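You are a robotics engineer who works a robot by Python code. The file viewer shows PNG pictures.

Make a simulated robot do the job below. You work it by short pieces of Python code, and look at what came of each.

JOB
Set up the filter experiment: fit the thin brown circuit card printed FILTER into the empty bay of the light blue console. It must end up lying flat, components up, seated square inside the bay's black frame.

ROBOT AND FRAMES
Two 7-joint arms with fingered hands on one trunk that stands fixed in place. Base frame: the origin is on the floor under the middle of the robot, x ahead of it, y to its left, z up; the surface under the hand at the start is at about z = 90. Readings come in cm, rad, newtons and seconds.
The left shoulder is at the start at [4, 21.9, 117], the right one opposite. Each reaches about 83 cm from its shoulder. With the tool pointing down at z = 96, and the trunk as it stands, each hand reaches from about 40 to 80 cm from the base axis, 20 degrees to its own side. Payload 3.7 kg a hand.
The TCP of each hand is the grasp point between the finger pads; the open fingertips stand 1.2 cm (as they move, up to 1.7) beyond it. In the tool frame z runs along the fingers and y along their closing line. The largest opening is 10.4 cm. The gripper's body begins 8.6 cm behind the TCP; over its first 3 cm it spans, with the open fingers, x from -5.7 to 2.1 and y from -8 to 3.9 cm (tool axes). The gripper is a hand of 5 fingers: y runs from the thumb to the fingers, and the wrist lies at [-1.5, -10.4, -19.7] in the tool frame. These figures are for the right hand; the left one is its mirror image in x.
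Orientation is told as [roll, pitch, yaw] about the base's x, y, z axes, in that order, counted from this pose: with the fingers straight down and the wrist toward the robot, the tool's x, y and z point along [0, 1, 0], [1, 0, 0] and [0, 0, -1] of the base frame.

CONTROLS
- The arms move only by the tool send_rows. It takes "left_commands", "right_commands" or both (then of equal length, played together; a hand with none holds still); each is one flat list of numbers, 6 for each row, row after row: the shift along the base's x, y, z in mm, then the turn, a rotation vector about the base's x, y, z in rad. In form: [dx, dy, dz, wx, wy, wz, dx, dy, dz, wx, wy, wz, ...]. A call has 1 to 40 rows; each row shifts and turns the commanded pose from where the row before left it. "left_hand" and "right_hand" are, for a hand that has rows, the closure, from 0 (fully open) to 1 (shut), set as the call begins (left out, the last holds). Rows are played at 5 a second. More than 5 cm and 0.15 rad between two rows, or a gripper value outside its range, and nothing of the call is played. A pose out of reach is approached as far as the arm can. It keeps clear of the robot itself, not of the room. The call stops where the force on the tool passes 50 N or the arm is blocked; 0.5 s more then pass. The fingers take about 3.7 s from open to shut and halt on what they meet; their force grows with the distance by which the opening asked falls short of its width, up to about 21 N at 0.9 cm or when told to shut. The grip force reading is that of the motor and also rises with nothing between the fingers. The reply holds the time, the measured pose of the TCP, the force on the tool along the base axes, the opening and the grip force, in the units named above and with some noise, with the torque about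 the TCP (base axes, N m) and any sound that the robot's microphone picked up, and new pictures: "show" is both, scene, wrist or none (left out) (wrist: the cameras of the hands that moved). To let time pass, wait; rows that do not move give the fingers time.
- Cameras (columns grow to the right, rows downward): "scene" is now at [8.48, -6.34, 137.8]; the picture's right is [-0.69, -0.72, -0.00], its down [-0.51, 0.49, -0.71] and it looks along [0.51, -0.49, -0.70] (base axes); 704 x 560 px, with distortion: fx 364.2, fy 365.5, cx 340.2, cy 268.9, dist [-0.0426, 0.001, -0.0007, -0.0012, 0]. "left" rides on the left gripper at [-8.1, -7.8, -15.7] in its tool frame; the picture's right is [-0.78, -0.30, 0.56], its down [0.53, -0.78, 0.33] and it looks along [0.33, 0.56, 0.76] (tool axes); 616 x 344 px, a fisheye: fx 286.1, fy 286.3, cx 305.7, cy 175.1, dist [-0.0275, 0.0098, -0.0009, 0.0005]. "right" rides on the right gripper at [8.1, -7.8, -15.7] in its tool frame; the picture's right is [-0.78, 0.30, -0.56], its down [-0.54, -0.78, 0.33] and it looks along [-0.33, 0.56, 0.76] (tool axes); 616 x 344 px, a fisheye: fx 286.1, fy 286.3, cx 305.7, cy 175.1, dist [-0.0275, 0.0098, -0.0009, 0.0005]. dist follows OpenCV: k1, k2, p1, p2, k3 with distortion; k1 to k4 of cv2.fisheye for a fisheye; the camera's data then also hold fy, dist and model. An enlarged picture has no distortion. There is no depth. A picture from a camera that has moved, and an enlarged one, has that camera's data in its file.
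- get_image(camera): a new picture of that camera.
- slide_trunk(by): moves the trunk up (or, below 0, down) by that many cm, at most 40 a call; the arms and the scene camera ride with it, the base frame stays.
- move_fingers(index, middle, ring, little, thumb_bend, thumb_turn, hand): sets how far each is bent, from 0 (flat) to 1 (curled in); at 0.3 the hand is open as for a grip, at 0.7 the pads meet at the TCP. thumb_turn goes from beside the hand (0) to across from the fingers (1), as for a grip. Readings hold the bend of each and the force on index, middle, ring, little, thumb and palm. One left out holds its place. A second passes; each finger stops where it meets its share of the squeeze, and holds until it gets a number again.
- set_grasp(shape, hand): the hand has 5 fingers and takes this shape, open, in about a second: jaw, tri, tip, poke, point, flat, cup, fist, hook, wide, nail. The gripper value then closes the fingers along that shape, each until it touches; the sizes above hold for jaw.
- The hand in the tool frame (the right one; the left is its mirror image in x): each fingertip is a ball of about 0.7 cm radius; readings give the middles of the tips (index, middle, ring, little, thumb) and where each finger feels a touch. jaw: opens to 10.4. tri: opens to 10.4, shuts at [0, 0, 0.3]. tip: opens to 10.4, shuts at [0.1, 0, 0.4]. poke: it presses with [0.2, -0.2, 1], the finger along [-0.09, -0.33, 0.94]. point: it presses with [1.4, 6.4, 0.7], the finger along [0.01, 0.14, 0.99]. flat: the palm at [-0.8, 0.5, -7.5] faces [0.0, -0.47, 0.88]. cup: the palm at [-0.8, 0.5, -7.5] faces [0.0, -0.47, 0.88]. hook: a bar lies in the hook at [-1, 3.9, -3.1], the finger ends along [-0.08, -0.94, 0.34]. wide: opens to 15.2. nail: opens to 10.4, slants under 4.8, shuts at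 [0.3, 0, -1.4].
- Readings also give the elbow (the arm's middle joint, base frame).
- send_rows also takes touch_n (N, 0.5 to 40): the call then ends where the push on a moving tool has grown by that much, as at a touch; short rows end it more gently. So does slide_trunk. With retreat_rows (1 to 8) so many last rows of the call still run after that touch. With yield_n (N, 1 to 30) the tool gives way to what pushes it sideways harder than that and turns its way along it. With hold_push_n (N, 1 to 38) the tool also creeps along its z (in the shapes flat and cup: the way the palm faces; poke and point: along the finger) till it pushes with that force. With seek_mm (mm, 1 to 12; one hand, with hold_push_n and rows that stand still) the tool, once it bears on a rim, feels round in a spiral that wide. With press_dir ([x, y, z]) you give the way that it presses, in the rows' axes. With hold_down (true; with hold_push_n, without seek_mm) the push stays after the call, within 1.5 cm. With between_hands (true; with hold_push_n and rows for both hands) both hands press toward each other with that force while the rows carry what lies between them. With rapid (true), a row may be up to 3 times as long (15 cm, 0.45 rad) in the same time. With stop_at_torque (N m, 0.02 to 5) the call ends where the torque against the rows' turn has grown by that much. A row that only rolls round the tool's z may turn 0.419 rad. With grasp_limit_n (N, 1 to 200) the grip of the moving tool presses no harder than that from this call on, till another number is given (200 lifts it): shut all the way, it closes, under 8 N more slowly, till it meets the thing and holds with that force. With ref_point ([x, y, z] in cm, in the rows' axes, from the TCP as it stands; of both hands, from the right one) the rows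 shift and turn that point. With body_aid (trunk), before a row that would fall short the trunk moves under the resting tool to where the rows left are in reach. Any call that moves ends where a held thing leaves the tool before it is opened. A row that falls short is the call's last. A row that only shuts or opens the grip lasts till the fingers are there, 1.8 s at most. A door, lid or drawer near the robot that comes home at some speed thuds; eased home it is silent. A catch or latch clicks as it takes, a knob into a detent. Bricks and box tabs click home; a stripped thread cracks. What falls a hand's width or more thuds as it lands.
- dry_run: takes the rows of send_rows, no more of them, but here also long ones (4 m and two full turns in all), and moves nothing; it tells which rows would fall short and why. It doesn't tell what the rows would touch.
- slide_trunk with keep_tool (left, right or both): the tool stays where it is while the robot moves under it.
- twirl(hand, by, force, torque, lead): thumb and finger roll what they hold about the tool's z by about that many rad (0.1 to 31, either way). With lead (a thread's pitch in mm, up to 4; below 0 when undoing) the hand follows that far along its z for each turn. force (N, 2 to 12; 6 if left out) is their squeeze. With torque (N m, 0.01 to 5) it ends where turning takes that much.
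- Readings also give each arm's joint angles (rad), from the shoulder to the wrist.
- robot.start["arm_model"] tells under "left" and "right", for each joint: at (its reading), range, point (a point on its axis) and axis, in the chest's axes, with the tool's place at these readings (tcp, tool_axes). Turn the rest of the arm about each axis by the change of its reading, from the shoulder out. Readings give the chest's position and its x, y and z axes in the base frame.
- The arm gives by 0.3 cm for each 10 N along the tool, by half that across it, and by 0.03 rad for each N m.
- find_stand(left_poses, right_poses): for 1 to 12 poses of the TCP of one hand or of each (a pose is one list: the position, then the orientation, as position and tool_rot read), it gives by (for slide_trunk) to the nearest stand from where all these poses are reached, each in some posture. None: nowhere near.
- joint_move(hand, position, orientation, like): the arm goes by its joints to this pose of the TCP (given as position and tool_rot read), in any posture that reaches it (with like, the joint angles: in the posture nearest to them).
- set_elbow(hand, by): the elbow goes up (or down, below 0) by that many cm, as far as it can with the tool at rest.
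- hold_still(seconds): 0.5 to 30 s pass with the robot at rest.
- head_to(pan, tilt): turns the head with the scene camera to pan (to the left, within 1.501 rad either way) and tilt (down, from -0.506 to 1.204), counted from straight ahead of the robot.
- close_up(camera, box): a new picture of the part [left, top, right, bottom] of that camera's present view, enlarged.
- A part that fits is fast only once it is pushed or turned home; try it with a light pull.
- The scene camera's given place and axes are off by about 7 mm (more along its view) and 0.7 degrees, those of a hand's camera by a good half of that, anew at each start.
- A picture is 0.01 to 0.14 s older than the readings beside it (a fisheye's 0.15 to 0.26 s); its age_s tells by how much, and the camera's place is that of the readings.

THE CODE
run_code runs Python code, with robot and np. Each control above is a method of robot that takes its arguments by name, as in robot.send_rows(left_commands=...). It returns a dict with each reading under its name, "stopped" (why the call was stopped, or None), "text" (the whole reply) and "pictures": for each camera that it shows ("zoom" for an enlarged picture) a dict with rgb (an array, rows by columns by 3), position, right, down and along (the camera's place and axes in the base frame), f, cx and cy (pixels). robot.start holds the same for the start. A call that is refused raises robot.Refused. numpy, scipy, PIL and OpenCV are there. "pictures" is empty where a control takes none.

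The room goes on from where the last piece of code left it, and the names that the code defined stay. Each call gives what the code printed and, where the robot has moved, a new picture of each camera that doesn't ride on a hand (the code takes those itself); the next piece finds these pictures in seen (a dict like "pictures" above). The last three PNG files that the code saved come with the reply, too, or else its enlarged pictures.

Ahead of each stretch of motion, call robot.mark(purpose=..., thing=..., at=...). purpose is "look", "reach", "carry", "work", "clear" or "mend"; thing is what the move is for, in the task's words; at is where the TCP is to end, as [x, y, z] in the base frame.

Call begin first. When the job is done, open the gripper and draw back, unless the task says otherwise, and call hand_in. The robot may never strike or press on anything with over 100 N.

Request:
begin()

```text
The code runs in /workdir/runs/start0.
time: 0.0
left_position: [42.49, -2.8, 124.18]
left_tool_rot: [0.001, 0.0, 0.002]
left_force: [0.6, 0.1, 0.4]
left_ft_torque: [0.01, -0.04, 0.01]
left_gripper_width: 10.35
left_grip_force: 0.0
left_shape: jaw
left_bend: [0.3, 0.3, 0.3, 0.3, 0.3, 0.97]
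left_finger forces: [0.1, 0.0, 0.0, 0.1, 0.0, 0.0]
left_fingertips: [[-0.61, 5.81, 0.31], [1.14, 5.93, 0.42], [2.78, 5.96, -0.01], [4.33, 5.76, -1.93], [0.04, -5.87, 0.25]]
left_joint angles: [2.302, 0.232, -1.524, 1.609, -1.485, 1.634, -1.758]
left_elbow: [27.21, 27.12, 138.0]
right_position: [40.99, -42.77, 115.23]
right_tool_rot: [0.0, 0.002, 0.001]
right_force: [-0.1, 0.3, 0.9]
right_ft_torque: [-0.01, 0.0, 0.02]
right_gripper_width: 10.37
right_grip_force: 0.1
right_shape: jaw
right_bend: [0.3, 0.3, 0.3, 0.3, 0.3, 0.97]
right_finger forces: [0.0, 0.1, 0.1, 0.0, 0.0, 0.0]
right_fingertips: [[0.59, 5.84, 0.29], [-1.0, 5.93, 0.38], [-2.81, 5.9, -0.03], [-4.29, 5.7, -1.93], [0.06, -5.92, 0.09]]
right_joint angles: [0.197, 1.787, 0.251, 1.897, 1.693, -1.314, 0.386]
right_elbow: [4.59, -52.63, 124.3]
trunk travel left (down, up): [-40.7, 6.5]
chest position: [0.23, -0.25, 116.92]
chest axes: [[1.0, 0.0002, -0.0012], [-0.0002, 1.0, 0.002], [0.0012, -0.002, 1.0]]
head pan, tilt: [-0.766, 0.778]
at 0 s; pictures: scene
```

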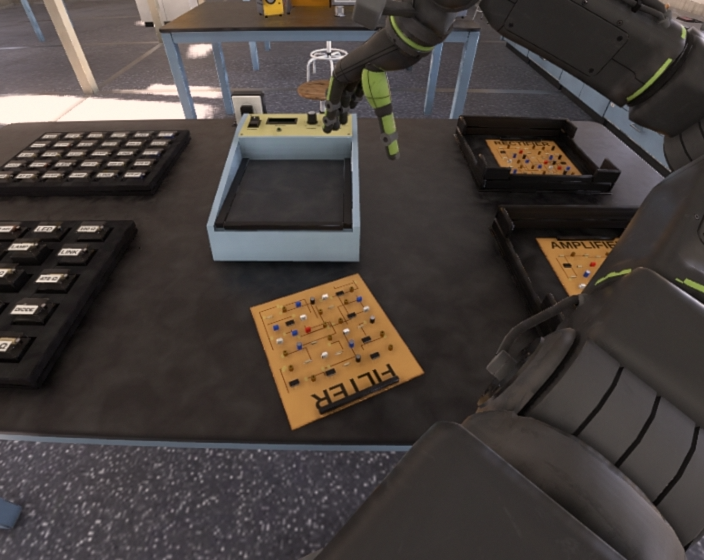

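```python
from PIL import Image
import cv2, json
s=robot.start
print(s.keys())
print({k:(v if k!='rgb' else v.shape) for k,v in s['pictures']['scene'].items()})
print(s['arm_model'])
def save(p,n): Image.fromarray(p['rgb'].astype(np.uint8)).save(n)
z1=robot.close_up(camera='scene',box=[235,260,445,440])['pictures']['zoom']; save(z1,'z1.png')
z2=robot.close_up(camera='scene',box=[190,100,390,275])['pictures']['zoom']; save(z2,'z2.png')
print({k:(v if k!='rgb' else v.shape) for k,v in z1.items()})
r=robot.get_image(camera='right')['pictures']['right']; l=robot.get_image(camera='left')['pictures']['left']
Image.fromarray(np.vstack([r['rgb'],l['rgb']])).save('w.png')
print({k:(v if k!='rgb' else v.shape) for k,v in r.items()})
```

```text
dict_keys(['stopped', 'text', 'time', 'left_position', 'left_tool_rot', 'left_force', 'left_ft_torque', 'left_gripper_width', 'left_grip_force', 'left_shape', 'left_bend', 'left_finger forces', 'left_fingertips', 'left_joint angles', 'left_elbow', 'right_position', 'right_tool_rot', 'right_force', 'right_ft_torque', 'right_gripper_width', 'right_grip_force', 'right_shape', 'right_bend', 'right_finger forces', 'right_fingertips', 'right_joint angles', 'right_elbow', 'trunk travel left (down, up)', 'chest position', 'chest axes', 'head pan, tilt', 'pictures', 'arm_model'])
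{'position': array([  8.48,  -6.34, 137.8 ]), 'right': array([-6.927e-01, -7.212e-01, -6.000e-04]), 'down': array([-0.507 ,  0.4876, -0.7108]), 'along': array([ 0.513 , -0.492 , -0.7034]), 'f': 364.2, 'cx': 340.2, 'cy': 268.9, 'fy': 365.5, 'dist': array([-0.0426,  0.001 , -0.0007, -0.0012,  0.    ]), 'model': 'radial', 'age_s': 0.1, 'rgb': (560, 704, 3)}
{'left': {'at': [2.30139, 0.23143, -1.5235, 1.60902, -1.4858, 1.63328, -1.75667], 'range': [[-1.15192, 2.96706], [-0.40143, 2.56563], [-2.56563, 2.56563], [0.03491, 2.51327], [-2.86234, 2.86234], [-2.00713, 2.00713], [-3.00197, 3.00197]], 'point': [[3.86, 15.3, 0.03], [3.86, 22.15, 0.02], [10.75, 24.35, 6.2], [27.11, 27.53, 21.01], [29.6, 18.73, 23.88], [31.82, -0.78, 27.17], [35.13, -0.79, 22.78]], 'axis': [[0.0, -1.0, 0.002], [-0.6682, 0.0015, 0.744], [-0.7242, -0.2307, -0.6499], [0.6755, -0.0475, -0.7358], [-0.1111, 0.98, -0.1653], [0.7836, 0.1887, 0.5919], [-0.6031, 0.0025, 0.7977]], 'slides': [False, False, False, False, False, False, False], 'tcp': [42.29, -2.35, 7.47], 'tool_axes': [[-0.0016, 1.0, -0.0043], [1.0, 0.0016, 0.0016], [0.0016, -0.0043, -1.0]]}, 'right': {'at': [0.19757, 1.78739, 0.25063, 1.89787, 1.69297, -1.31511, 0.38519], 'range': [[-1.15192, 2.96706], [-0.40143, 2.56563], [-2.56563, 2.56563], [0.03491, 2.51327], [-2.86234, 2.86234], [-2.00713, 2.00713], [-3.00197, 3.00197]], 'point': [[3.86, -14.82, 0.09], [3.86, -21.67, 0.11], [3.45, -30.96, 2.13], [4.32, -52.53, 7.71], [12.94, -50.93, 11.55], [30.22, -43.66, 18.27], [33.54, -43.67, 13.89]], 'axis': [[0.0, -1.0, 0.002], [-0.9803, -0.0004, -0.1975], [-0.0424, -0.9762, 0.2126], [-0.43, 0.2099, 0.8781], [0.8676, 0.365, 0.3376], [0.3001, -0.9259, 0.2296], [0.603, -0.0023, -0.7978]], 'slides': [False, False, False, False, False, False, False], 'tcp': [40.69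, -42.22, -1.44], 'tool_axes': [[-0.0005, 1.0, -0.0033], [1.0, 0.0005, 0.0015], [0.0015, -0.0033, -1.0]]}}
{'position': array([  8.48,  -6.34, 137.8 ]), 'right': array([-6.927e-01, -7.212e-01, -6.000e-04]), 'down': array([-0.507 ,  0.4876, -0.7108]), 'along': array([ 0.513 , -0.492 , -0.7034]), 'f': 1127.4, 'cx': 351.7, 'cy': 27.3, 'age_s': 0.1, 'rgb': (563, 704, 3)}
{'position': array([ 33.22, -34.67, 130.89]), 'right': array([ 0.2987, -0.7759,  0.5556]), 'down': array([-0.777 , -0.5358, -0.3304]), 'along': array([ 0.554 , -0.3331, -0.763 ]), 'f': 286.1, 'cx': 305.7, 'cy': 175.1, 'fy': 286.3, 'dist': array([-0.0275,  0.0098, -0.0009,  0.0005]), 'model': 'fisheye', 'age_s': 0.209, 'rgb': (344, 616, 3)}
at 0 s; pictures: z1.png, z2.png, w.png
```

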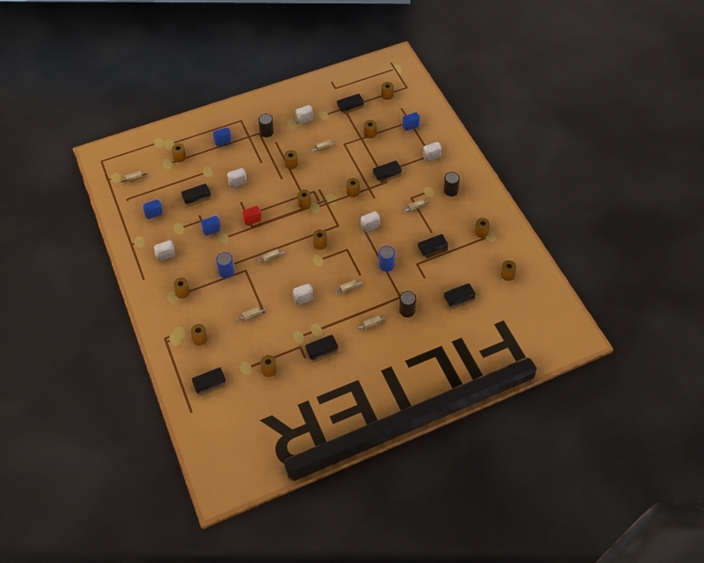

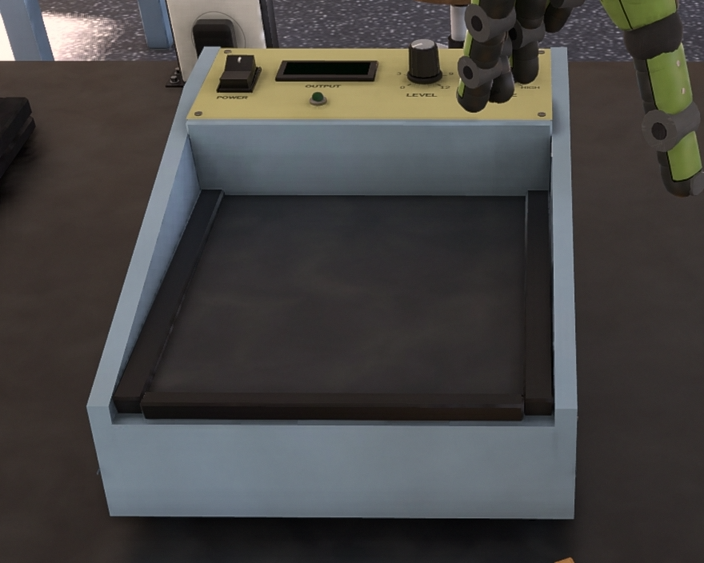

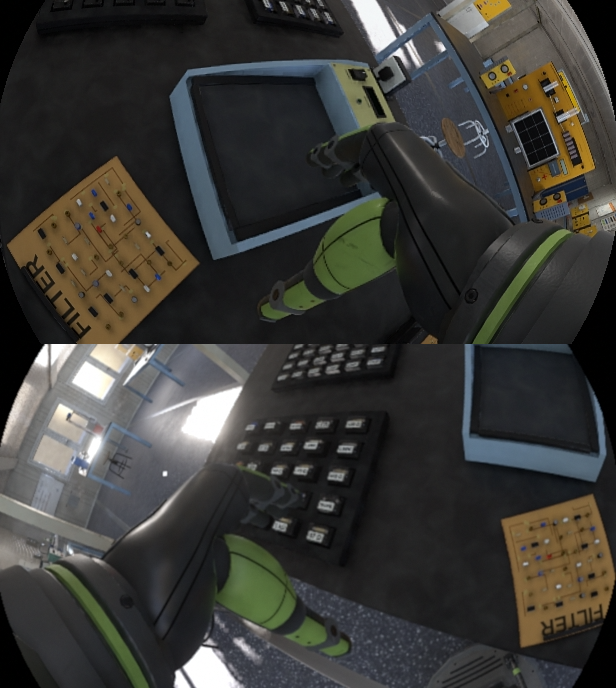

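```python
def ray(p,u,v):
    if 'dist' in p and p.get('model') is not None:
        K=np.array([[p['f'],0,p['cx']],[0,p['fy'],p['cy']],[0,0,1.]])
        pt=np.array([[[u,v]]],float)
        if p['model']=='fisheye': xy=cv2.fisheye.undistortPoints(pt,K,np.array(p['dist'],float))[0,0]
        else: xy=cv2.undistortPoints(pt,K,np.array(p['dist'],float))[0,0]
    else: xy=np.array([(u-p['cx'])/p['f'],(v-p['cy'])/p['f']])
    d=xy[0]*np.array(p['right'])+xy[1]*np.array(p['down'])+np.array(p['along'])
    return np.array(p['position'],float),d/np.linalg.norm(d)
def onz(p,u,v,z):
    o,d=ray(p,u,v); return o+d*(z-o[2])/d[2]
def proj(p,X):
    X=np.atleast_2d(np.array(X,float))-p['position']
    c=np.stack([X@p['right'],X@p['down'],X@p['along']],1)
    if 'dist' in p and p.get('model') is not None:
        K=np.array([[p['f'],0,p['cx']],[0,p['fy'],p['cy']],[0,0,1.]])
        if p['model']=='fisheye': return cv2.fisheye.projectPoints(c[None],np.zeros(3),np.zeros(3),K,np.array(p['dist'],float))[0][0]
        return cv2.projectPoints(c,np.zeros(3),np.zeros(3),K,np.array(p['dist'],float))[0][:,0]
    return np.stack([p['cx']+p['f']*c[:,0]/c[:,2],p['cy']+p['f']*c[:,1]/c[:,2]],1)
def tri(*obs):
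    A=np.zeros((3,3));b=np.zeros(3);rs=[]
    for p,u,v in obs:
        o,d=ray(p,u,v);M=np.eye(3)-np.outer(d,d);A+=M;b+=M@o;rs.append((o,M))
    X=np.linalg.solve(A,b)
    return X,[round(float(np.linalg.norm(M@(X-o))),2) for o,M in rs]
np.set_printoptions(precision=3,suppress=True,linewidth=160)
C=[onz(z1,*uv,90.3) for uv in [(73,149),(408,41),(613,348),(202,527)]]
for i in range(4): 
    e=C[(i+1)%4]-C[i]; print(C[i],np.linalg.norm(e),np.degrees(np.arctan2(e[1],e[0])))
def zoom(cam,box,n=None):
    z=robot.close_up(camera=cam,box=box)['pictures']['zoom']
    if n: save(z,n)
    return z
r1=zoom('right',[0,140,230,344],'a.png')
r2=zoom('right',[150,40,410,280],'b.png')
l1=zoom('left',[470,130,616,320],'c.png')
for z in (r1,r2,l1): print({k:(v if k!='rgb' else v.shape) for k,v in z.items()})
```

```text
[ 46.817 -22.239  90.3  ] 20.123690963172102 -109.85323246424522
[ 39.982 -41.167  90.3  ] 21.917032195806687 159.89796082689472
[ 19.4   -33.634  90.3  ] 20.08514929727567 70.16185158222028
[ 26.217 -14.741  90.3  ] 21.92218644007957 -20.001245823064924
{'position': array([ 33.22, -34.67, 130.89]), 'right': array([ 0.299, -0.776,  0.556]), 'down': array([-0.777, -0.536, -0.33 ]), 'along': array([ 0.554, -0.333, -0.763]), 'f': 260.3, 'cx': 557.9, 'cy': 57.7, 'age_s': 0.209, 'rgb': (616, 616, 3)}
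{'position': array([ 33.22, -34.67, 130.89]), 'right': array([ 0.299, -0.776,  0.556]), 'down': array([-0.777, -0.536, -0.33 ]), 'along': array([ 0.554, -0.333, -0.763]), 'f': 562.8, 'cx': 379.7, 'cy': 349.7, 'age_s': 0.209, 'rgb': (616, 616, 3)}
{'position': array([ 34.75, -11.03, 140.1 ]), 'right': array([-0.296, -0.776, -0.556]), 'down': array([-0.778,  0.534, -0.33 ]), 'along': array([ 0.553,  0.335, -0.763]), 'f': 252.5, 'cx': 74.4, 'cy': 74.4, 'age_s': 0.203, 'rgb': (616, 616, 3)}
at 0 s; pictures: a.png, b.png, c.png
```

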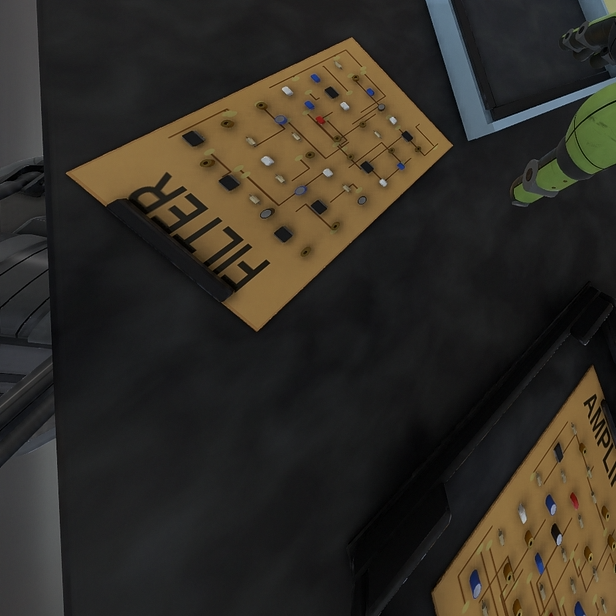

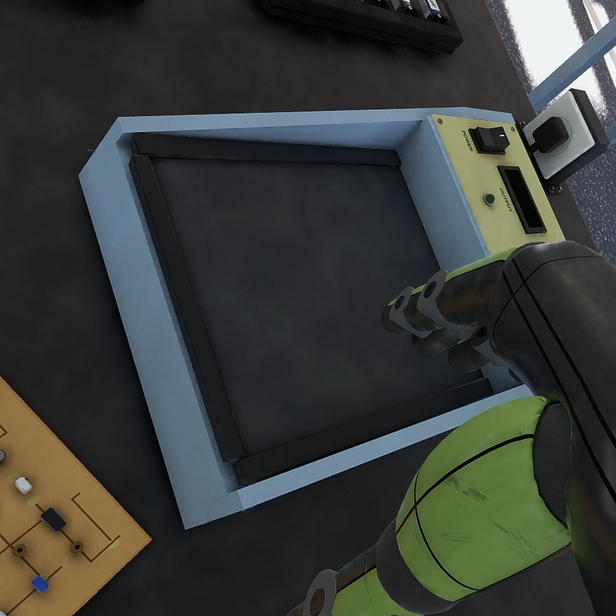

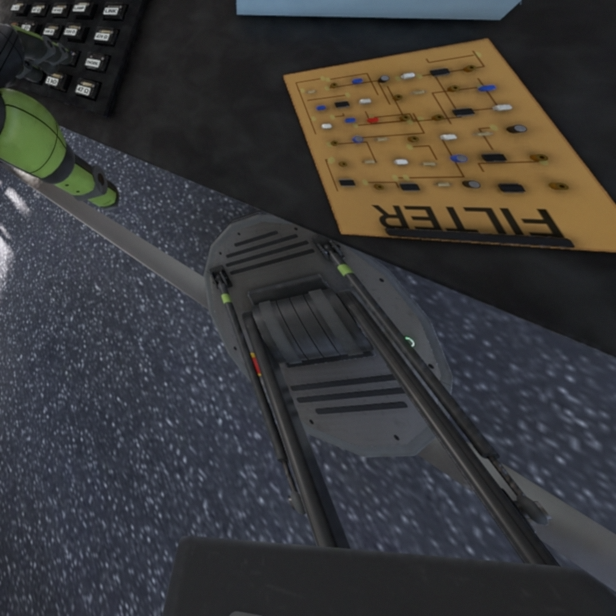

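```python
print(tri((z1,73,149),(r1,352,37),(l1,283,75)))
print(tri((z1,408,41),(r1,453,146),(l1,488,38)))
print(tri((z1,613,348),(r1,258,331)))
print(tri((z1,202,527),(r1,66,173),(l1,341,234)))
print('console')
print(tri((z2,109,516),(r2,79,176)))
print(tri((z2,574,519),(r2,186,529)))
print(tri((z2,87,406),(r2,119,117)))
print(tri((z2,577,409),(r2,242,511)))
print(tri((z2,187,120),(r2,429,115)))
a=zoom('scene',[305,360,420,430],'a.png')
b=zoom('right',[5,255,85,344],'b.png')
c=zoom('left',[530,260,616,315],'c.png')
```

```text
(array([ 47.154, -23.115,  89.512]), [0.68, 0.57, 0.57])
(array([ 40.081, -42.026,  89.844]), [0.53, 0.54, 0.36])
(array([ 19.274, -34.4  ,  89.614]), [0.45, 0.45])
(array([ 26.275, -15.472,  89.366]), [0.64, 0.61, 0.45])
console
(array([ 60.641, -23.862,  90.42 ]), [0.6, 0.6])
(array([ 41.207, -43.239,  91.123]), [0.47, 0.47])
(array([ 61.769, -24.953,  97.391]), [0.53, 0.53])
(array([ 42.056, -44.048,  98.328]), [0.51, 0.51])
(array([ 78.908, -43.424, 102.32 ]), [0.5, 0.5])
at 0 s; pictures: a.png, b.png, c.png
```

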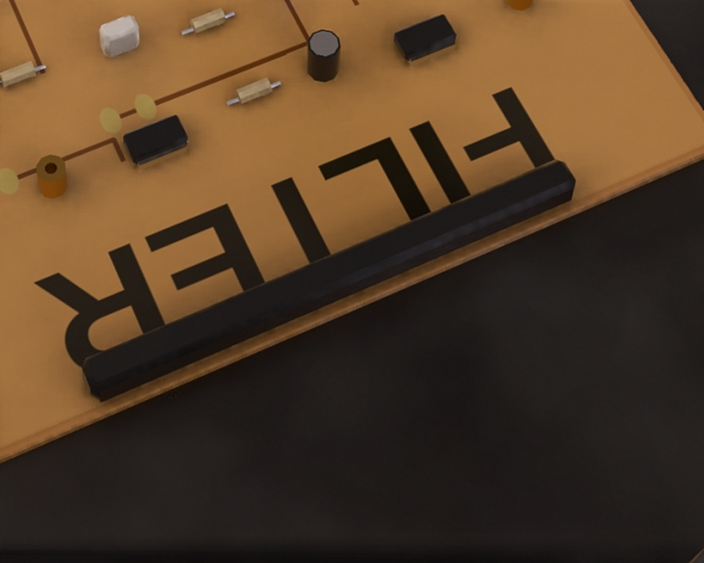

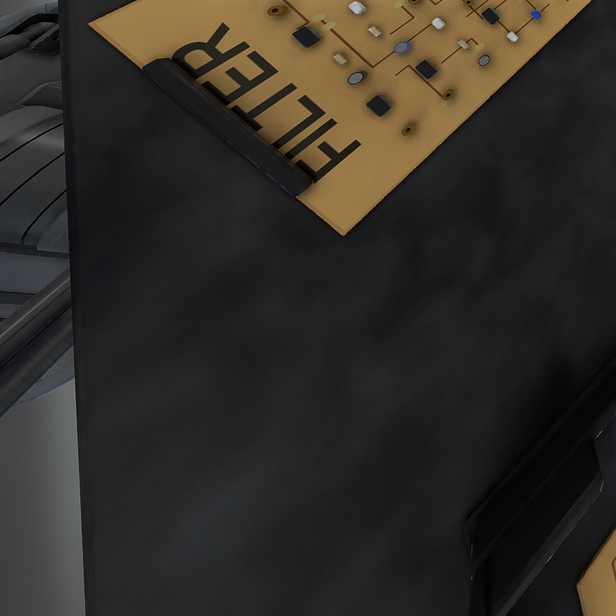

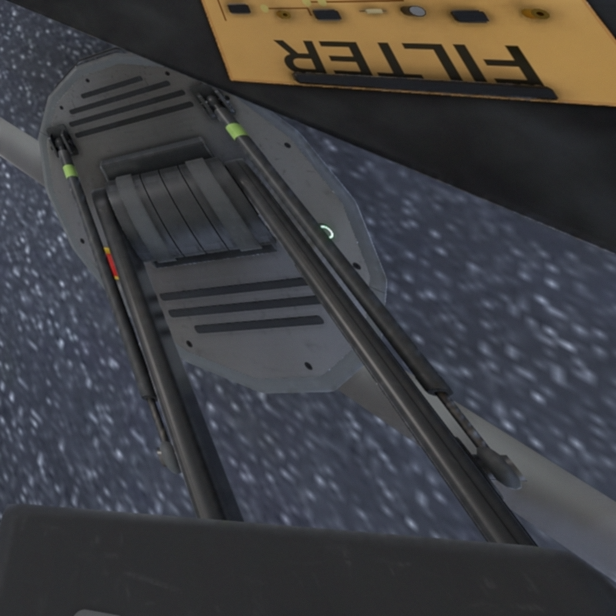

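```python
def bright(p,g=0.55):
    a=p['rgb'] if isinstance(p,dict) else p
    return (255*(a/255.)**g).astype(np.uint8)
def sv(a,n): Image.fromarray(a).save(n)
sFL=zoom('scene',[200,195,270,265]); sFR=zoom('scene',[305,195,375,265])
sBL=zoom('scene',[215,110,285,180]); sBR=zoom('scene',[305,110,375,180])
print(sFL['rgb'].shape)
sv(np.hstack([bright(sFL),bright(sFR)]),'a.png'); sv(np.hstack([bright(sBL),bright(sBR)]),'b.png')
bA=zoom('scene',[285,390,335,435]); bB=zoom('scene',[380,355,430,400])
sv(np.hstack([bright(bA,.45),bright(bB,.45)]),'c.png')
```

```text
(563, 704, 3)
at 0 s; pictures: a.png, b.png, c.png
```

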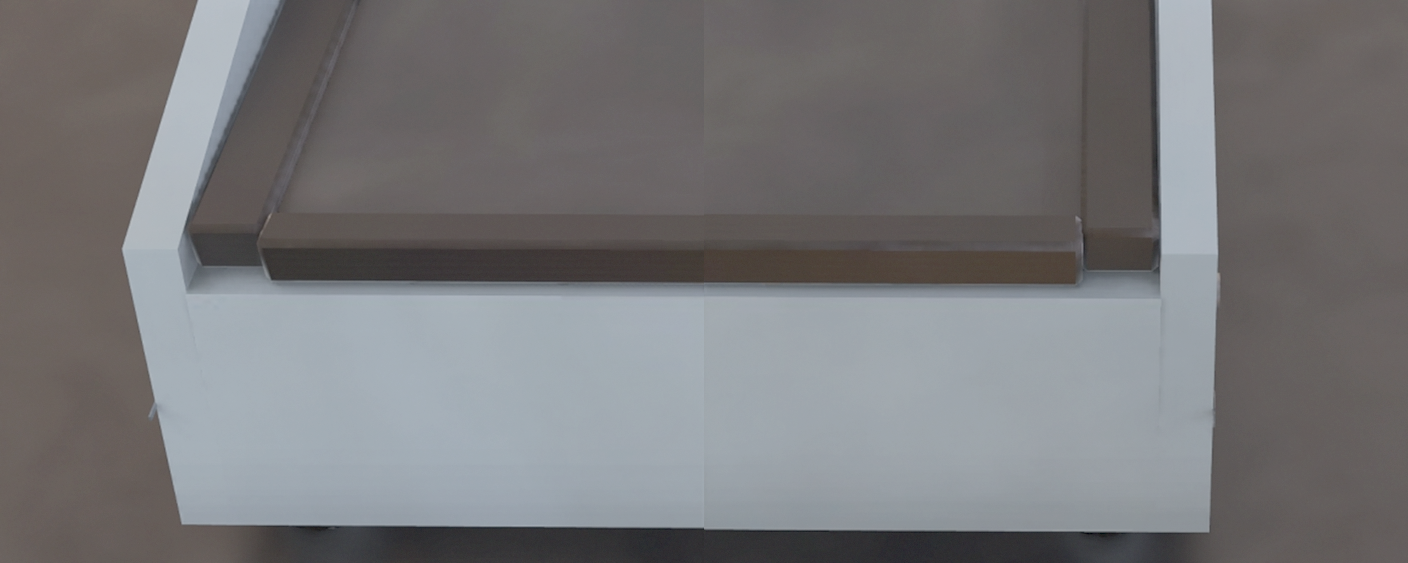

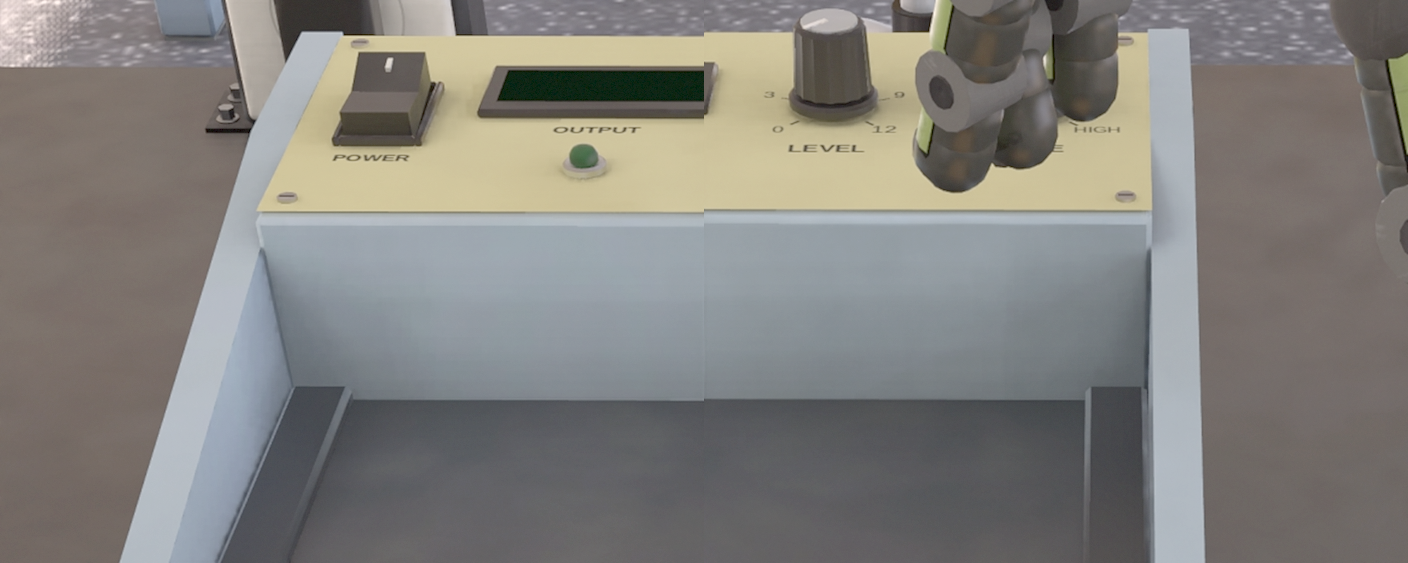

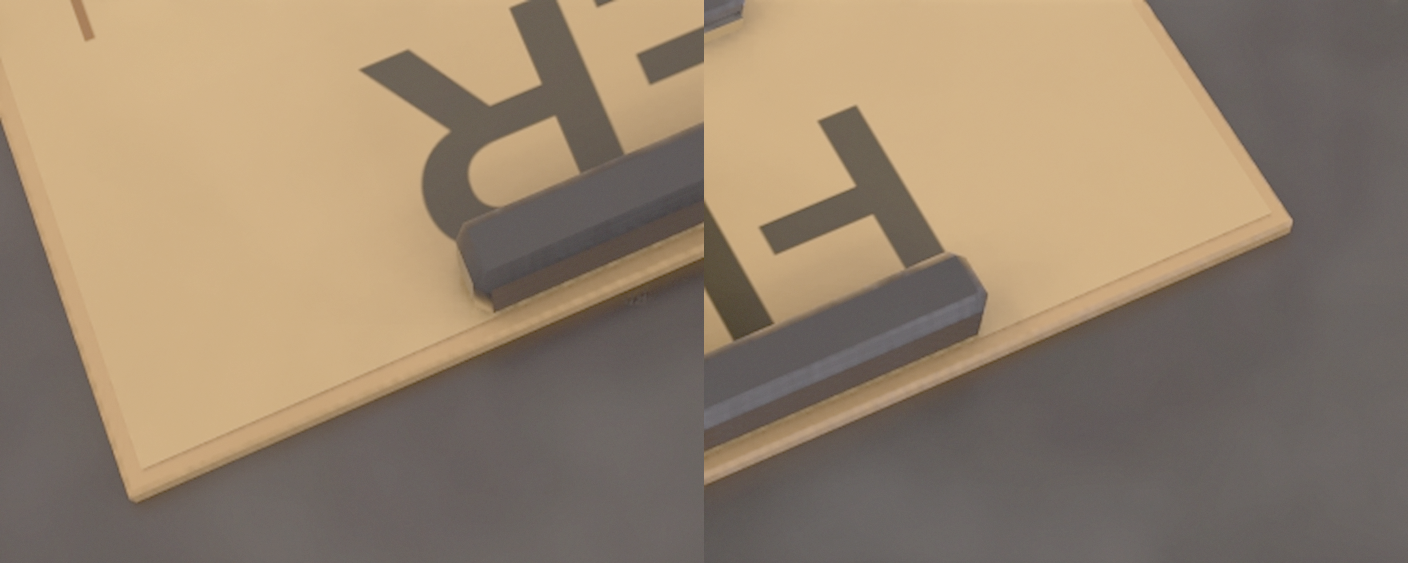

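```python
rFL=zoom('right',[160,55,230,125]); rFR=zoom('right',[195,195,265,265]); rBL=zoom('right',[295,50,365,120])
rB1=zoom('right',[8,245,58,295]); rB2=zoom('right',[35,305,74,344])
lC=zoom('left',[455,0,616,145])
sv(np.hstack([bright(rFL),bright(rFR)]),'a.png'); sv(np.hstack([bright(rBL),bright(lC)]),'b.png'); sv(np.hstack([bright(rB1,.45),bright(rB2,.45)]),'c.png')
print(rFL['rgb'].shape)
```

```text
(616, 616, 3)
at 0 s; pictures: a.png, b.png, c.png
```

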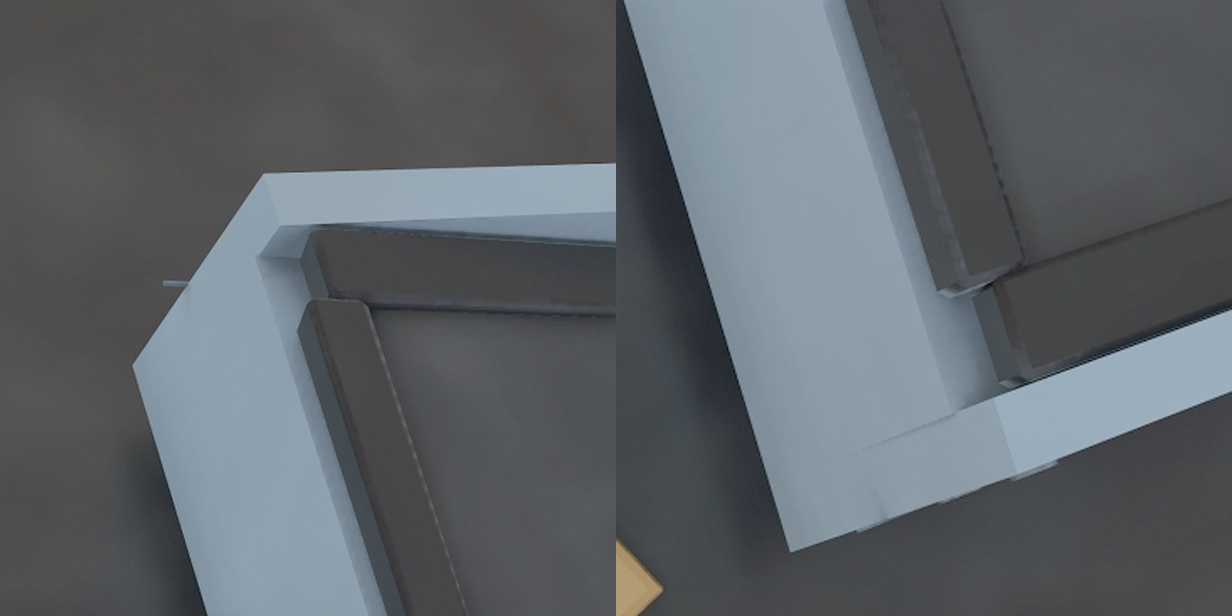

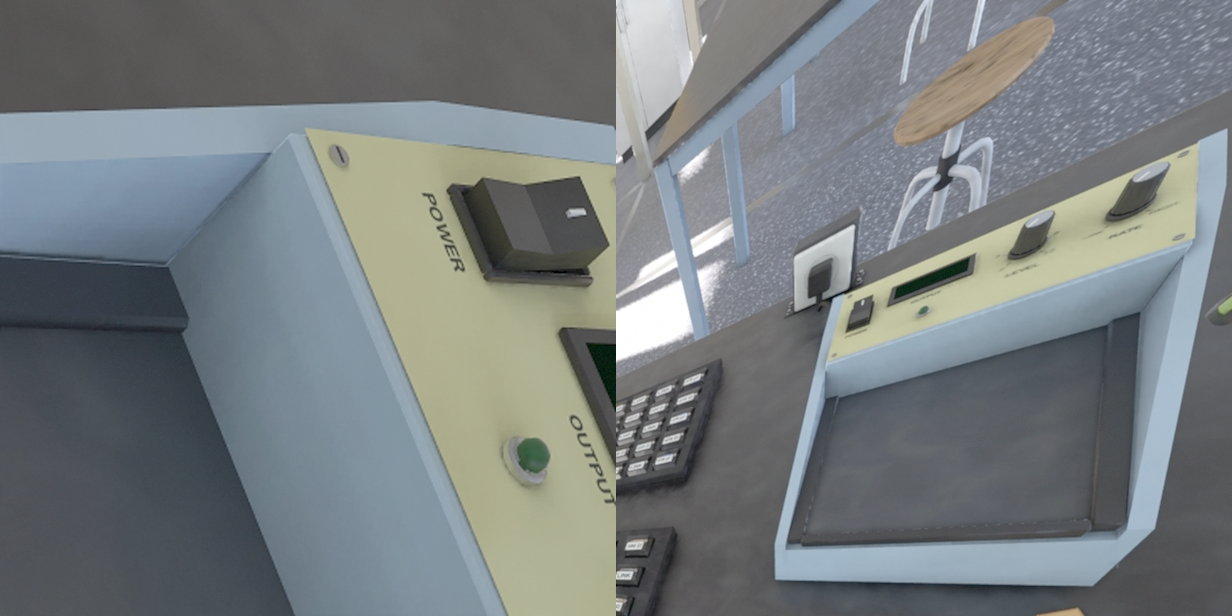

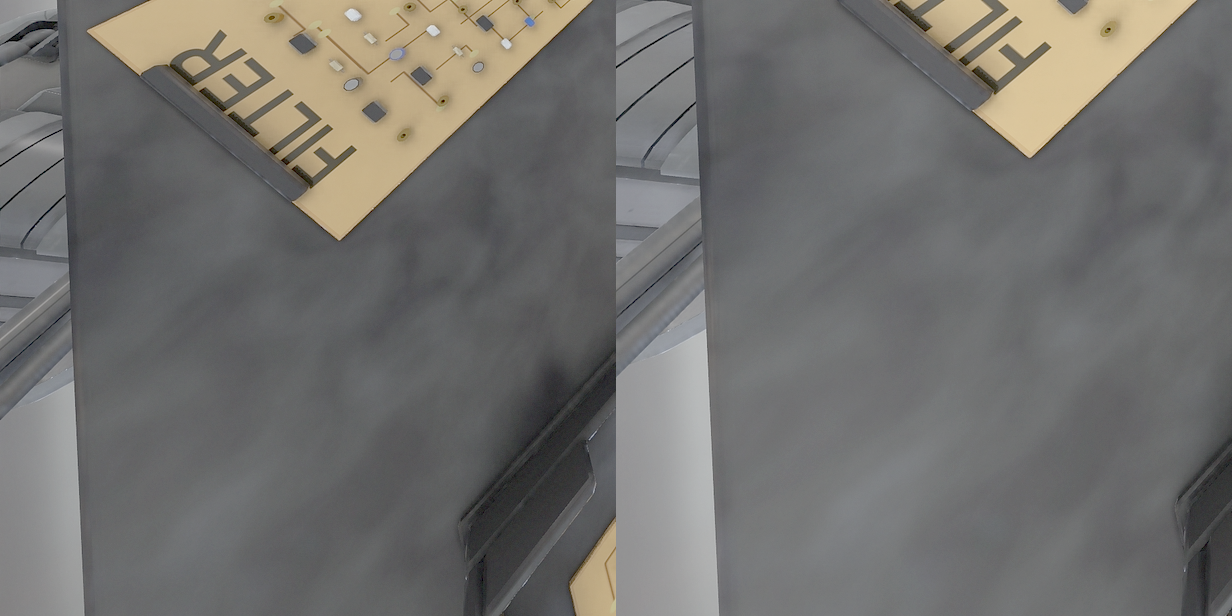

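```python
from scipy.optimize import least_squares
from scipy.spatial.transform import Rotation as Rot
def corr(p,e):
    # e: camera-frame translation (3) and rotation (3)
    M=np.stack([p['right'],p['down'],p['along']],1).astype(float)
    U,_,Vt=np.linalg.svd(M); M=U@Vt
    q=dict(p); q['position']=np.array(p['position'],float)+M@e[:3]
    M2=M@Rot.from_rotvec(e[3:]).as_matrix()
    q['right'],q['down'],q['along']=M2[:,0],M2[:,1],M2[:,2]; return q
P0=dict(ox=51.3,oy=-34,th=-0.8,W=27.4,Wi=25,z0=90.7,z1=97.8,zd=96,vb=25,zp=102.3,vp=25.2,Wp=25,Wr=21.5,Wro=24.8,zr=97.3,zf=96.3,vf0=0.5,vf1=1.8,Wf=21.3,
        cx=33,cy=-28.5,ct=-0.35,cw=20,cl=22,cz=90.3)
def con(P,u,v,z):
    V=np.array([np.cos(P['th']),np.sin(P['th']),0]);U=np.array([V[1],-V[0],0])
    return np.array([P['ox'],P['oy'],z])+u*U+v*V
def crd(P,u,v,dz=0):
    V=np.array([np.cos(P['ct']),np.sin(P['ct']),0]);U=np.array([V[1],-V[0],0])
    return np.array([P['cx'],P['cy'],P['cz']+dz])+u*U+v*V
OB=[]
def add(f,*o):
    for c,p,u,v in o: OB.append((f,c,p,u,v))
S,R_,L_=0,1,2
add(lambda P:con(P,-P['W']/2,0,P['z0']),(S,sFL,182,524),(R_,rFL,133,366),(L_,lC,160,579))
add(lambda P:con(P,P['W']/2,0,P['z0']),(S,sFR,506,532),(R_,rFR,175,552),(L_,lC,478,586))
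add(lambda P:con(P,-P['W']/2,0,P['z1']),(S,sFL,122,249),(R_,rFL,264,174),(L_,lC,160,542))
add(lambda P:con(P,P['W']/2,0,P['z1']),(S,sFR,514,254),(R_,rFR,401,474),(L_,lC,538,529))
add(lambda P:con(P,-P['Wi']/2,0,P['z1']),(S,sFL,177,250),(R_,rFL,280,225))
add(lambda P:con(P,P['Wi']/2,0,P['z1']),(S,sFR,457,254),(R_,rFR,380,397))
add(lambda P:con(P,-P['Wi']/2,0,P['zd']),(S,sFL,187,293),(R_,rFL,258,256))
add(lambda P:con(P,P['Wi']/2,0,P['zd']),(S,sFR,457,298),(R_,rFR,338,412))
add(lambda P:con(P,-P['Wp']/2,P['vp'],P['zp']),(S,sBL,258,211),(R_,rBL,305,128),(L_,lC,213,360))
add(lambda P:con(P,P['Wp']/2,P['vp'],P['zp']),(S,sBR,447,210),(L_,lC,579,239))
add(lambda P:con(P,-P['Wro']/2,P['vb'],P['zr']),(S,sBL,293,387),(R_,rBL,168,265))
add(lambda P:con(P,P['Wro']/2,P['vb'],P['zr']),(S,sBR,440,388),(L_,lC,523,313))
add(lambda P:con(P,-P['Wr']/2,P['vb'],P['zf']),(S,sBL,353,400),(R_,rBL,183,332))
add(lambda P:con(P,P['Wr']/2,P['vb'],P['zf']),(S,sBR,381,400))
add(lambda P:con(P,-P['Wf']/2,P['vf0'],P['zd']),(S,sFL,269,280),(R_,rFL,297,333))
add(lambda P:con(P,P['Wf']/2,P['vf0'],P['zd']),(S,sFR,376,284),(R_,rFR,324,295))
add(lambda P:con(P,-P['Wf']/2,P['vf1'],P['zr']),(S,sFL,270,213),(R_,rFL,368,301))
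add(lambda P:con(P,P['Wf']/2,P['vf1'],P['zr']),(S,sFR,377,217),(R_,rFR,410,264))
add(lambda P:crd(P,-P['cw']/2,P['cl']/2),(S,z1,73,149),(R_,r1,352,37),(L_,l1,283,75))
add(lambda P:crd(P,P['cw']/2,P['cl']/2),(S,z1,408,41),(R_,r1,453,146),(L_,l1,488,38),(R_,rFR,47,589))
add(lambda P:crd(P,P['cw']/2,-P['cl']/2),(S,bB,590,222),(R_,r1,258,331),(R_,rB2,414,158))
add(lambda P:crd(P,-P['cw']/2,-P['cl']/2),(S,bA,130,496),(R_,r1,66,173),(L_,l1,341,234))
keys=list(P0)
sig=np.array([[.5,.5,.9,.012,.012,.012],[.3,.3,.5,.007,.007,.007],[.3,.3,.5,.007,.007,.007]])
EXTRA=[]
def res(x):
    P=dict(zip(keys,x[18:]));E=x[:18].reshape(3,6);out=[]
    for f,c,p,u,v in OB:
        out+=list((proj(corr(p,E[c]),f(P))[0]-[u,v])/1.5)
    out+=list((E/sig).ravel())
    for g in EXTRA: out.append(g(P))
    return np.array(out)
x0=np.r_[np.zeros(18),[P0[k] for k in keys]]
sol=least_squares(res,x0,loss='soft_l1'); P=dict(zip(keys,sol.x[18:]));E=sol.x[:18].reshape(3,6)
sd=np.sqrt(np.diag(np.linalg.inv(sol.jac.T@sol.jac)))[18:]
print({k:(round(P[k],3),round(s_,2)) for k,s_ in zip(keys,sd)});print(E);print(np.round(res(sol.x)*1.5,1))
S0=corr(s['pictures']['scene'],E[0])
def tocon(X):
    V=np.array([np.cos(P['th']),np.sin(P['th']),0]);U=np.array([V[1],-V[0],0]);d=np.array(X)-[P['ox'],P['oy'],0];return np.array([d@U,d@V,d[2]])
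def tocrd(X):
    V=np.array([np.cos(P['ct']),np.sin(P['ct']),0]);U=np.array([V[1],-V[0],0]);d=np.array(X)-[P['cx'],P['cy'],P['cz']];return np.array([d@U,d@V,d[2]])
for uv in [(0,431),(200,440),(400,445)]:
    X=onz(S0,*uv,P['cz']-.3);print('edge',X,tocon(X))
for uv in [(39,0),(50,300),(65,610)]:
    X=onz(corr(r1,E[1]),*uv,P['cz']-.3);print('edge',X,tocon(X))
bAc,bBc=corr(bA,E[0]),corr(bB,E[0])
print('bar base',tocrd(onz(bAc,494,311,P['cz'])),tocrd(onz(bBc,274,335,P['cz'])))
for h in (0.8,1,1.2,1.4,1.6,1.8,2):
    print(h,tocrd(onz(bAc,490,292,P['cz']+h)),tocrd(onz(bAc,482,272,P['cz']+h)),tocrd(onz(bAc,467,224,P['cz']+h)),'|',tocrd(onz(bBc,279,309,P['cz']+h)),tocrd(onz(bBc,272,292,P['cz']+h)),tocrd(onz(bBc,250,254,P['cz']+h)))
```

```text
{'ox': (np.float64(51.551), np.float64(0.51)), 'oy': (np.float64(-35.071), np.float64(0.41)), 'th': (np.float64(-0.781), np.float64(0.01)), 'W': (np.float64(26.818), np.float64(0.48)), 'Wi': (np.float64(24.34), np.float64(0.43)), 'z0': (np.float64(90.222), np.float64(0.86)), 'z1': (np.float64(98.339), np.float64(0.73)), 'zd': (np.float64(97.179), np.float64(0.75)), 'vb': (np.float64(24.519), np.float64(0.44)), 'zp': (np.float64(103.345), np.float64(0.66)), 'vp': (np.float64(24.772), np.float64(0.45)), 'Wp': (np.float64(24.367), np.float64(0.44)), 'Wr': (np.float64(20.978), np.float64(0.37)), 'Wro': (np.float64(24.204), np.float64(0.43)), 'zr': (np.float64(98.348), np.float64(0.73)), 'zf': (np.float64(98.0), np.float64(0.74)), 'vf0': (np.float64(0.288), np.float64(0.04)), 'vf1': (np.float64(1.297), np.float64(0.06)), 'Wf': (np.float64(20.851), np.float64(0.37)), 'cx': (np.float64(33.258), np.float64(0.35)), 'cy': (np.float64(-29.133), np.float64(0.34)), 'ct': (np.float64(-0.355), np.float64(0.01)), 'cw': (np.float64(20.031), np.float64(0.35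)), 'cl': (np.float64(21.981), np.float64(0.39)), 'cz': (np.float64(89.87), np.float64(0.86))}
[[ 0.662  0.045  1.085  0.007  0.002  0.004]
 [ 0.11  -0.244  0.057 -0.001  0.008  0.005]
 [-0.036  0.206  0.006 -0.002  0.004 -0.004]]
[ 26.1   0.2  49.8  27.5   2.3  -3.1  -3.6  -0.4  50.1 -21.7  -8.8  -5.4  -3.7   0.2 -10.2  -6.6  -0.9   3.    1.2   0.3  -6.1   3.8   2.8   1.   -1.6  -0.5
  -8.9  -3.8   0.3   0.  -10.5   1.6   1.5  -1.2   1.    1.   -1.   -1.3   4.3  -2.7  -1.4  -0.8   0.    0.7  -1.5   1.3  -0.2  -0.1  -0.7   0.1   0.2   0.4
  -0.1   1.    0.2   0.7   2.3  -0.9  -0.2  -0.9   0.    1.3   1.    0.1   2.1   4.    0.7  -0.4  -0.4   4.    1.2   1.5   0.1   0.2  -5.6  -0.7  -1.   -0.5
   1.2  -0.7  -0.4  -0.   -0.4  -0.    0.1   0.5  -0.8   1.4  -0.3  -0.7  -0.6   0.9  -0.1  -0.3   1.1   0.7  -0.5   0.2   1.1  -0.8  -0.1  -1.   -1.2  -0.5
   0.1  -0.4   2.    0.1   1.8   0.9   0.3   0.5   0.5  -1.2   0.2  -0.2   1.8   1.2  -0.2   1.    0.   -0.5   0.8  -0.8]
edge [52.878 12.587 89.57 ] [-34.783 -32.607  89.57 ]
edge [33.613 -6.639 89.57 ] [ -7.566 -32.755  89.57 ]
edge [ 15.549 -24.484  89.57 ] [ 17.824 -33.023  89.57 ]
edge [36.939 -4.2   89.57 ] [-11.64 -32.11  89.57]
edge [ 19.389 -21.626  89.57 ] [ 13.091 -32.307  89.57 ]
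edge [  6.473 -34.611  89.57 ] [ 31.406 -32.34   89.57 ]
bar base [ -5.836 -10.718   0.   ] [  5.91  -10.729   0.   ]
0.8 [ -5.902 -10.851   0.8  ] [ -5.9   -10.617   0.8  ] [ -5.854 -10.066   0.8  ] | [  5.822 -10.814   0.8  ] [  5.857 -10.6     0.8  ] [  5.869 -10.087   0.8  ]
1 [ -5.928 -10.937   1.   ] [ -5.926 -10.704   1.   ] [ -5.88  -10.155   1.   ] | [  5.746 -10.9     1.   ] [  5.78  -10.687   1.   ] [  5.792 -10.176   1.   ]
1.2 [ -5.954 -11.023   1.2  ] [ -5.952 -10.791   1.2  ] [ -5.906 -10.244   1.2  ] | [  5.669 -10.986   1.2  ] [  5.704 -10.774   1.2  ] [  5.715 -10.266   1.2  ]
1.4 [ -5.979 -11.109   1.4  ] [ -5.977 -10.877   1.4  ] [ -5.932 -10.333   1.4  ] | [  5.593 -11.072   1.4  ] [  5.627 -10.861   1.4  ] [  5.639 -10.355   1.4  ]
1.6 [ -6.005 -11.195   1.6  ] [ -6.003 -10.964   1.6  ] [ -5.958 -10.423   1.6  ] | [  5.517 -11.158   1.6  ] [  5.551 -10.948   1.6  ] [  5.562 -10.444   1.6  ]
1.8 [ -6.031 -11.281   1.8  ] [ -6.029 -11.051   1.8  ] [ -5.984 -10.512   1.8  ] | [  5.44  -11.244   1.8  ] [  5.474 -11.035   1.8  ] [  5.486 -10.533   1.8  ]
2 [ -6.057 -11.366   2.   ] [ -6.055 -11.138   2.   ] [ -6.01  -10.601   2.   ] | [  5.364 -11.33    2.   ] [  5.398 -11.122   2.   ] [  5.409 -10.622   2.   ]
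at 0 s; pictures: none, as the robot has not moved
```

```python
groups={}
for f,c,p,u,v in OB: groups.setdefault(f,[]).append((c,p,u,v))
G=list(groups.values())
names=['botL','botR','topL','topR','topiL','topiR','deckL','deckR','panL','panR','railBoL','railBoR','floorBL','floorBR','frBotL','frBotR','frTopL','frTopR','c1','c2','c3','c4']
def res2(x):
    E=x[:18].reshape(3,6);out=[]
    Pc=dict(zip(['cx','cy','ct','cw','cl','cz'],x[18:24]))
    pts=x[24:].reshape(-1,3);k=0
    for (f,g),n in zip(groups.items(),names):
        if n[0]=='c': X=f(Pc)
        elif len(g)>1: X=pts[k];k+=1
        else: continue
        for c,p,u,v in g: out+=list((proj(corr(p,E[c]),X)[0]-[u,v])/1.5)
    out+=list((E/sig).ravel()); out+=[(Pc['cw']-20)/.1,(Pc['cl']-22)/.1]
    return np.array(out)
x0=np.r_[E.ravel(),[P[k] for k in ['cx','cy','ct','cw','cl','cz']],np.ravel([f(P) for (f,g),n in zip(groups.items(),names) if n[0]!='c' and len(g)>1])]
so2=least_squares(res2,x0,loss='soft_l1');E2=so2.x[:18].reshape(3,6);print(E2,so2.x[18:24]);print(np.round(res2(so2.x)*1.5,1))
for n,X in zip([n for g,n in zip(G,names) if n[0]!='c' and len(g)>1],so2.x[24:].reshape(-1,3)): print(n,X,tocon(X))
```

```text
[[ 0.691 -0.002  1.014  0.002  0.001  0.007]
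 [ 0.147 -0.167  0.162 -0.001  0.001  0.01 ]
 [-0.098  0.273  0.044 -0.004  0.002 -0.001]] [ 33.162 -28.882  -0.356  20.009  21.985  89.812]
[ 0.3  0.2  0.  -0.4 -0.  -0.3 -0.1 -0.3  0.   0.4 -1.1 -0.   0.1 -0.1  0.1 -0.1 -0.5  1.6  0.   0.3  0.  -0.3  1.  -0.  -0.3 -0.2 -0.1  0.4  1.   0.1 -0.2
 -0.6 -0.5 -0.3 -0.1  0.6 -0.  -0.   0.   0.  -0.  -0.5 -0.1  0.3 -0.8  0.9  0.1 -0.2 -0.1  0.3  0.3  0.3  0.1 -0.4 -0.4  0.5  0.4 -1.3 -0.2 -0.2 -0.1  0.2
  1.6  0.8  0.2 -2.1 -0.8 -0.1  0.1  0.5 -0.3 -0.2 -0.1  0.3 -0.4 -0.   0.1  0.2 -0.1 -0.5 -0.4  0.3  0.3  0.2 -0.7  0.1 -0.3 -0.7  0.   0.6  0.1  0.1  0.1
  0.  -1.   0.5  0.4 -0.4  0.   0.   0.1 -0.2 -0.  -0.8  2.1 -0.   1.7  0.2  0.1  0.9  0.7 -0.8  0.5 -0.2  0.2  2.2 -0.5  1.4  0.1 -1.   0.4 -0.3  0.1 -0.2]
botL [ 60.101 -24.477  91.211] [-13.543  -1.385  91.211]
botR [ 41.1   -43.474  91.219] [13.325 -1.507 91.219]
topL [ 61.188 -25.545  97.996] [-13.551   0.139  97.996]
topR [ 42.173 -44.543  97.985] [13.329  0.007 97.985]
topiL [ 60.34  -26.383  97.985] [-12.358   0.126  97.985]
topiR [ 43.075 -43.748  97.926] [12.129  0.089 97.926]
deckL [ 60.147 -26.232  96.991] [-12.329  -0.117  96.991]
deckR [ 42.841 -43.503  96.991] [12.12  -0.251 96.991]
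panL [ 77.682 -43.782 103.075] [-12.209  24.692 103.075]
panR [ 60.49  -61.056 103.02 ] [ 12.163  24.641 103.02 ]
railBoL [ 77.472 -43.617  98.079] [-12.178  24.426  98.079]
railBoR [ 60.71  -61.112  97.775] [12.048 24.837 97.775]
floorBL [ 76.361 -44.766  97.688] [-10.58   24.446  97.688]
frBotL [ 59.04  -27.701  97.129] [-10.507   0.131  97.129]
frBotR [ 44.304 -42.458  97.132] [10.348  0.053 97.132]
frTopL [ 59.976 -28.494  98.06 ] [-10.603   1.354  98.06 ]
frTopR [ 45.049 -43.232  98.126] [10.373  1.128 98.126]
at 0 s; pictures: none, as the robot has not moved
```

```python
E=E2.copy()
P.update(dict(zip(['cx','cy','ct','cw','cl','cz'],so2.x[18:24])))
P.update(ox=51.66,oy=-35.03,th=np.radians(-45.0))
R0=np.array([[0,1,0],[1,0,0],[0,0,-1.]]).T
def Rof(rpy): return Rot.from_euler('xyz',rpy).as_matrix()@R0
def rpy(R): 
    import warnings
    with warnings.catch_warnings():
        warnings.simplefilter('ignore'); return Rot.from_matrix(R@R0.T).as_euler('xyz')
def Rz(d): return Rot.from_euler('z',d,degrees=True).as_matrix()
def Ry(d): return Rot.from_euler('y',d,degrees=True).as_matrix()
def Rx(d): return Rot.from_euler('x',d,degrees=True).as_matrix()
Rup0=np.array([[0,-1,0],[0,0,-1],[1,0,0.]]).T
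def palmup(head,down=0,roll=0): return Rz(head)@Ry(down)@Rx(roll)@Rup0
AM=s['arm_model']
def fk(h,q,chest=None):
    m=AM[h];R=np.eye(3);t=np.zeros(3);pts=[]
    for i in range(7):
        p=np.array(m['point'][i]);a=np.array(m['axis'][i]);a=a/np.linalg.norm(a)
        pts.append(R@p+t)
        Ri=Rot.from_rotvec(a*(q[i]-m['at'][i])).as_matrix()
        t=R@(p-Ri@p)+t;R=R@Ri
    c=np.array(s['chest position'] if chest is None else chest)
    return R@np.array(m['tcp'])+t+c,R@np.array(m['tool_axes']).T,np.array(pts)+c
print(fk('left',s['left_joint angles']))
def ik(h,p,R,q0,chest=None,w=0.02):
    lo,hi=np.array(AM[h]['range']).T
    def f(q):
        a,b,_=fk(h,q,chest);return np.r_[(a-p),20*Rot.from_matrix(b@R.T).as_rotvec(),w*(q-q0)]
    r=least_squares(f,np.clip(q0,lo+1e-3,hi-1e-3),bounds=(lo,hi));return r.x,np.linalg.norm(r.fun[:6])
for u in (5,0,-5,-10):
    for hd in (-45,-60,-75,-90):
        p=con(P,u,-35.5,90)
        r=robot.find_stand(left_poses=[list(p)+list(rpy(palmup(hd)))])
        print(u,hd,p,r['text'][:150].replace('\n',' '))
for u in (0,-5):
    for hd in (-45,-60,-75,-90):
        p=con(P,u,-3,99)
        r=robot.find_stand(left_poses=[list(p)+list(rpy(palmup(hd)))])
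        print(u,hd,p,r['text'][:150].replace('\n',' '))
```

```text
(array([ 42.516,  -2.554, 124.398]), array([[-0.002,  1.   ,  0.001],
       [ 1.   ,  0.002, -0.003],
       [-0.003,  0.001, -1.   ]]), array([[  4.09 ,  15.05 , 116.95 ],
       [  4.09 ,  21.9  , 116.94 ],
       [ 10.975,  24.105, 123.123],
       [ 27.326,  27.298, 137.941],
       [ 29.821,  18.5  , 140.813],
       [ 32.054,  -1.008, 144.105],
       [ 35.362,  -1.013, 139.713]]))
5 -45 [ 23.022 -13.463  90.   ] by: None
5 -60 [ 23.022 -13.463  90.   ] by: -30.0
5 -75 [ 23.022 -13.463  90.   ] by: 0.0
5 -90 [ 23.022 -13.463  90.   ] by: 0.0
0 -45 [26.558 -9.928 90.   ] by: -30.0
0 -60 [26.558 -9.928 90.   ] by: 0.0
0 -75 [26.558 -9.928 90.   ] by: 0.0
0 -90 [26.558 -9.928 90.   ] by: 0.0
-5 -45 [30.093 -6.392 90.   ] by: 0.0
-5 -60 [30.093 -6.392 90.   ] by: 0.0
-5 -75 [30.093 -6.392 90.   ] by: 0.0
-5 -90 [30.093 -6.392 90.   ] by: 0.0
-10 -45 [33.629 -2.857 90.   ] by: 0.0
-10 -60 [33.629 -2.857 90.   ] by: 0.0
-10 -75 [33.629 -2.857 90.   ] by: 0.0
-10 -90 [33.629 -2.857 90.   ] by: 0.0
0 -45 [ 49.539 -32.909  99.   ] by: 0.0
0 -60 [ 49.539 -32.909  99.   ] by: 0.0
0 -75 [ 49.539 -32.909  99.   ] by: 0.0
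0 -90 [ 49.539 -32.909  99.   ] by: 0.0
-5 -45 [ 53.074 -29.373  99.   ] by: 0.0
-5 -60 [ 53.074 -29.373  99.   ] by: 0.0
-5 -75 [ 53.074 -29.373  99.   ] by: 0.0
-5 -90 [ 53.074 -29.373  99.   ] by: 0.0
at 0 s; pictures: scene
```

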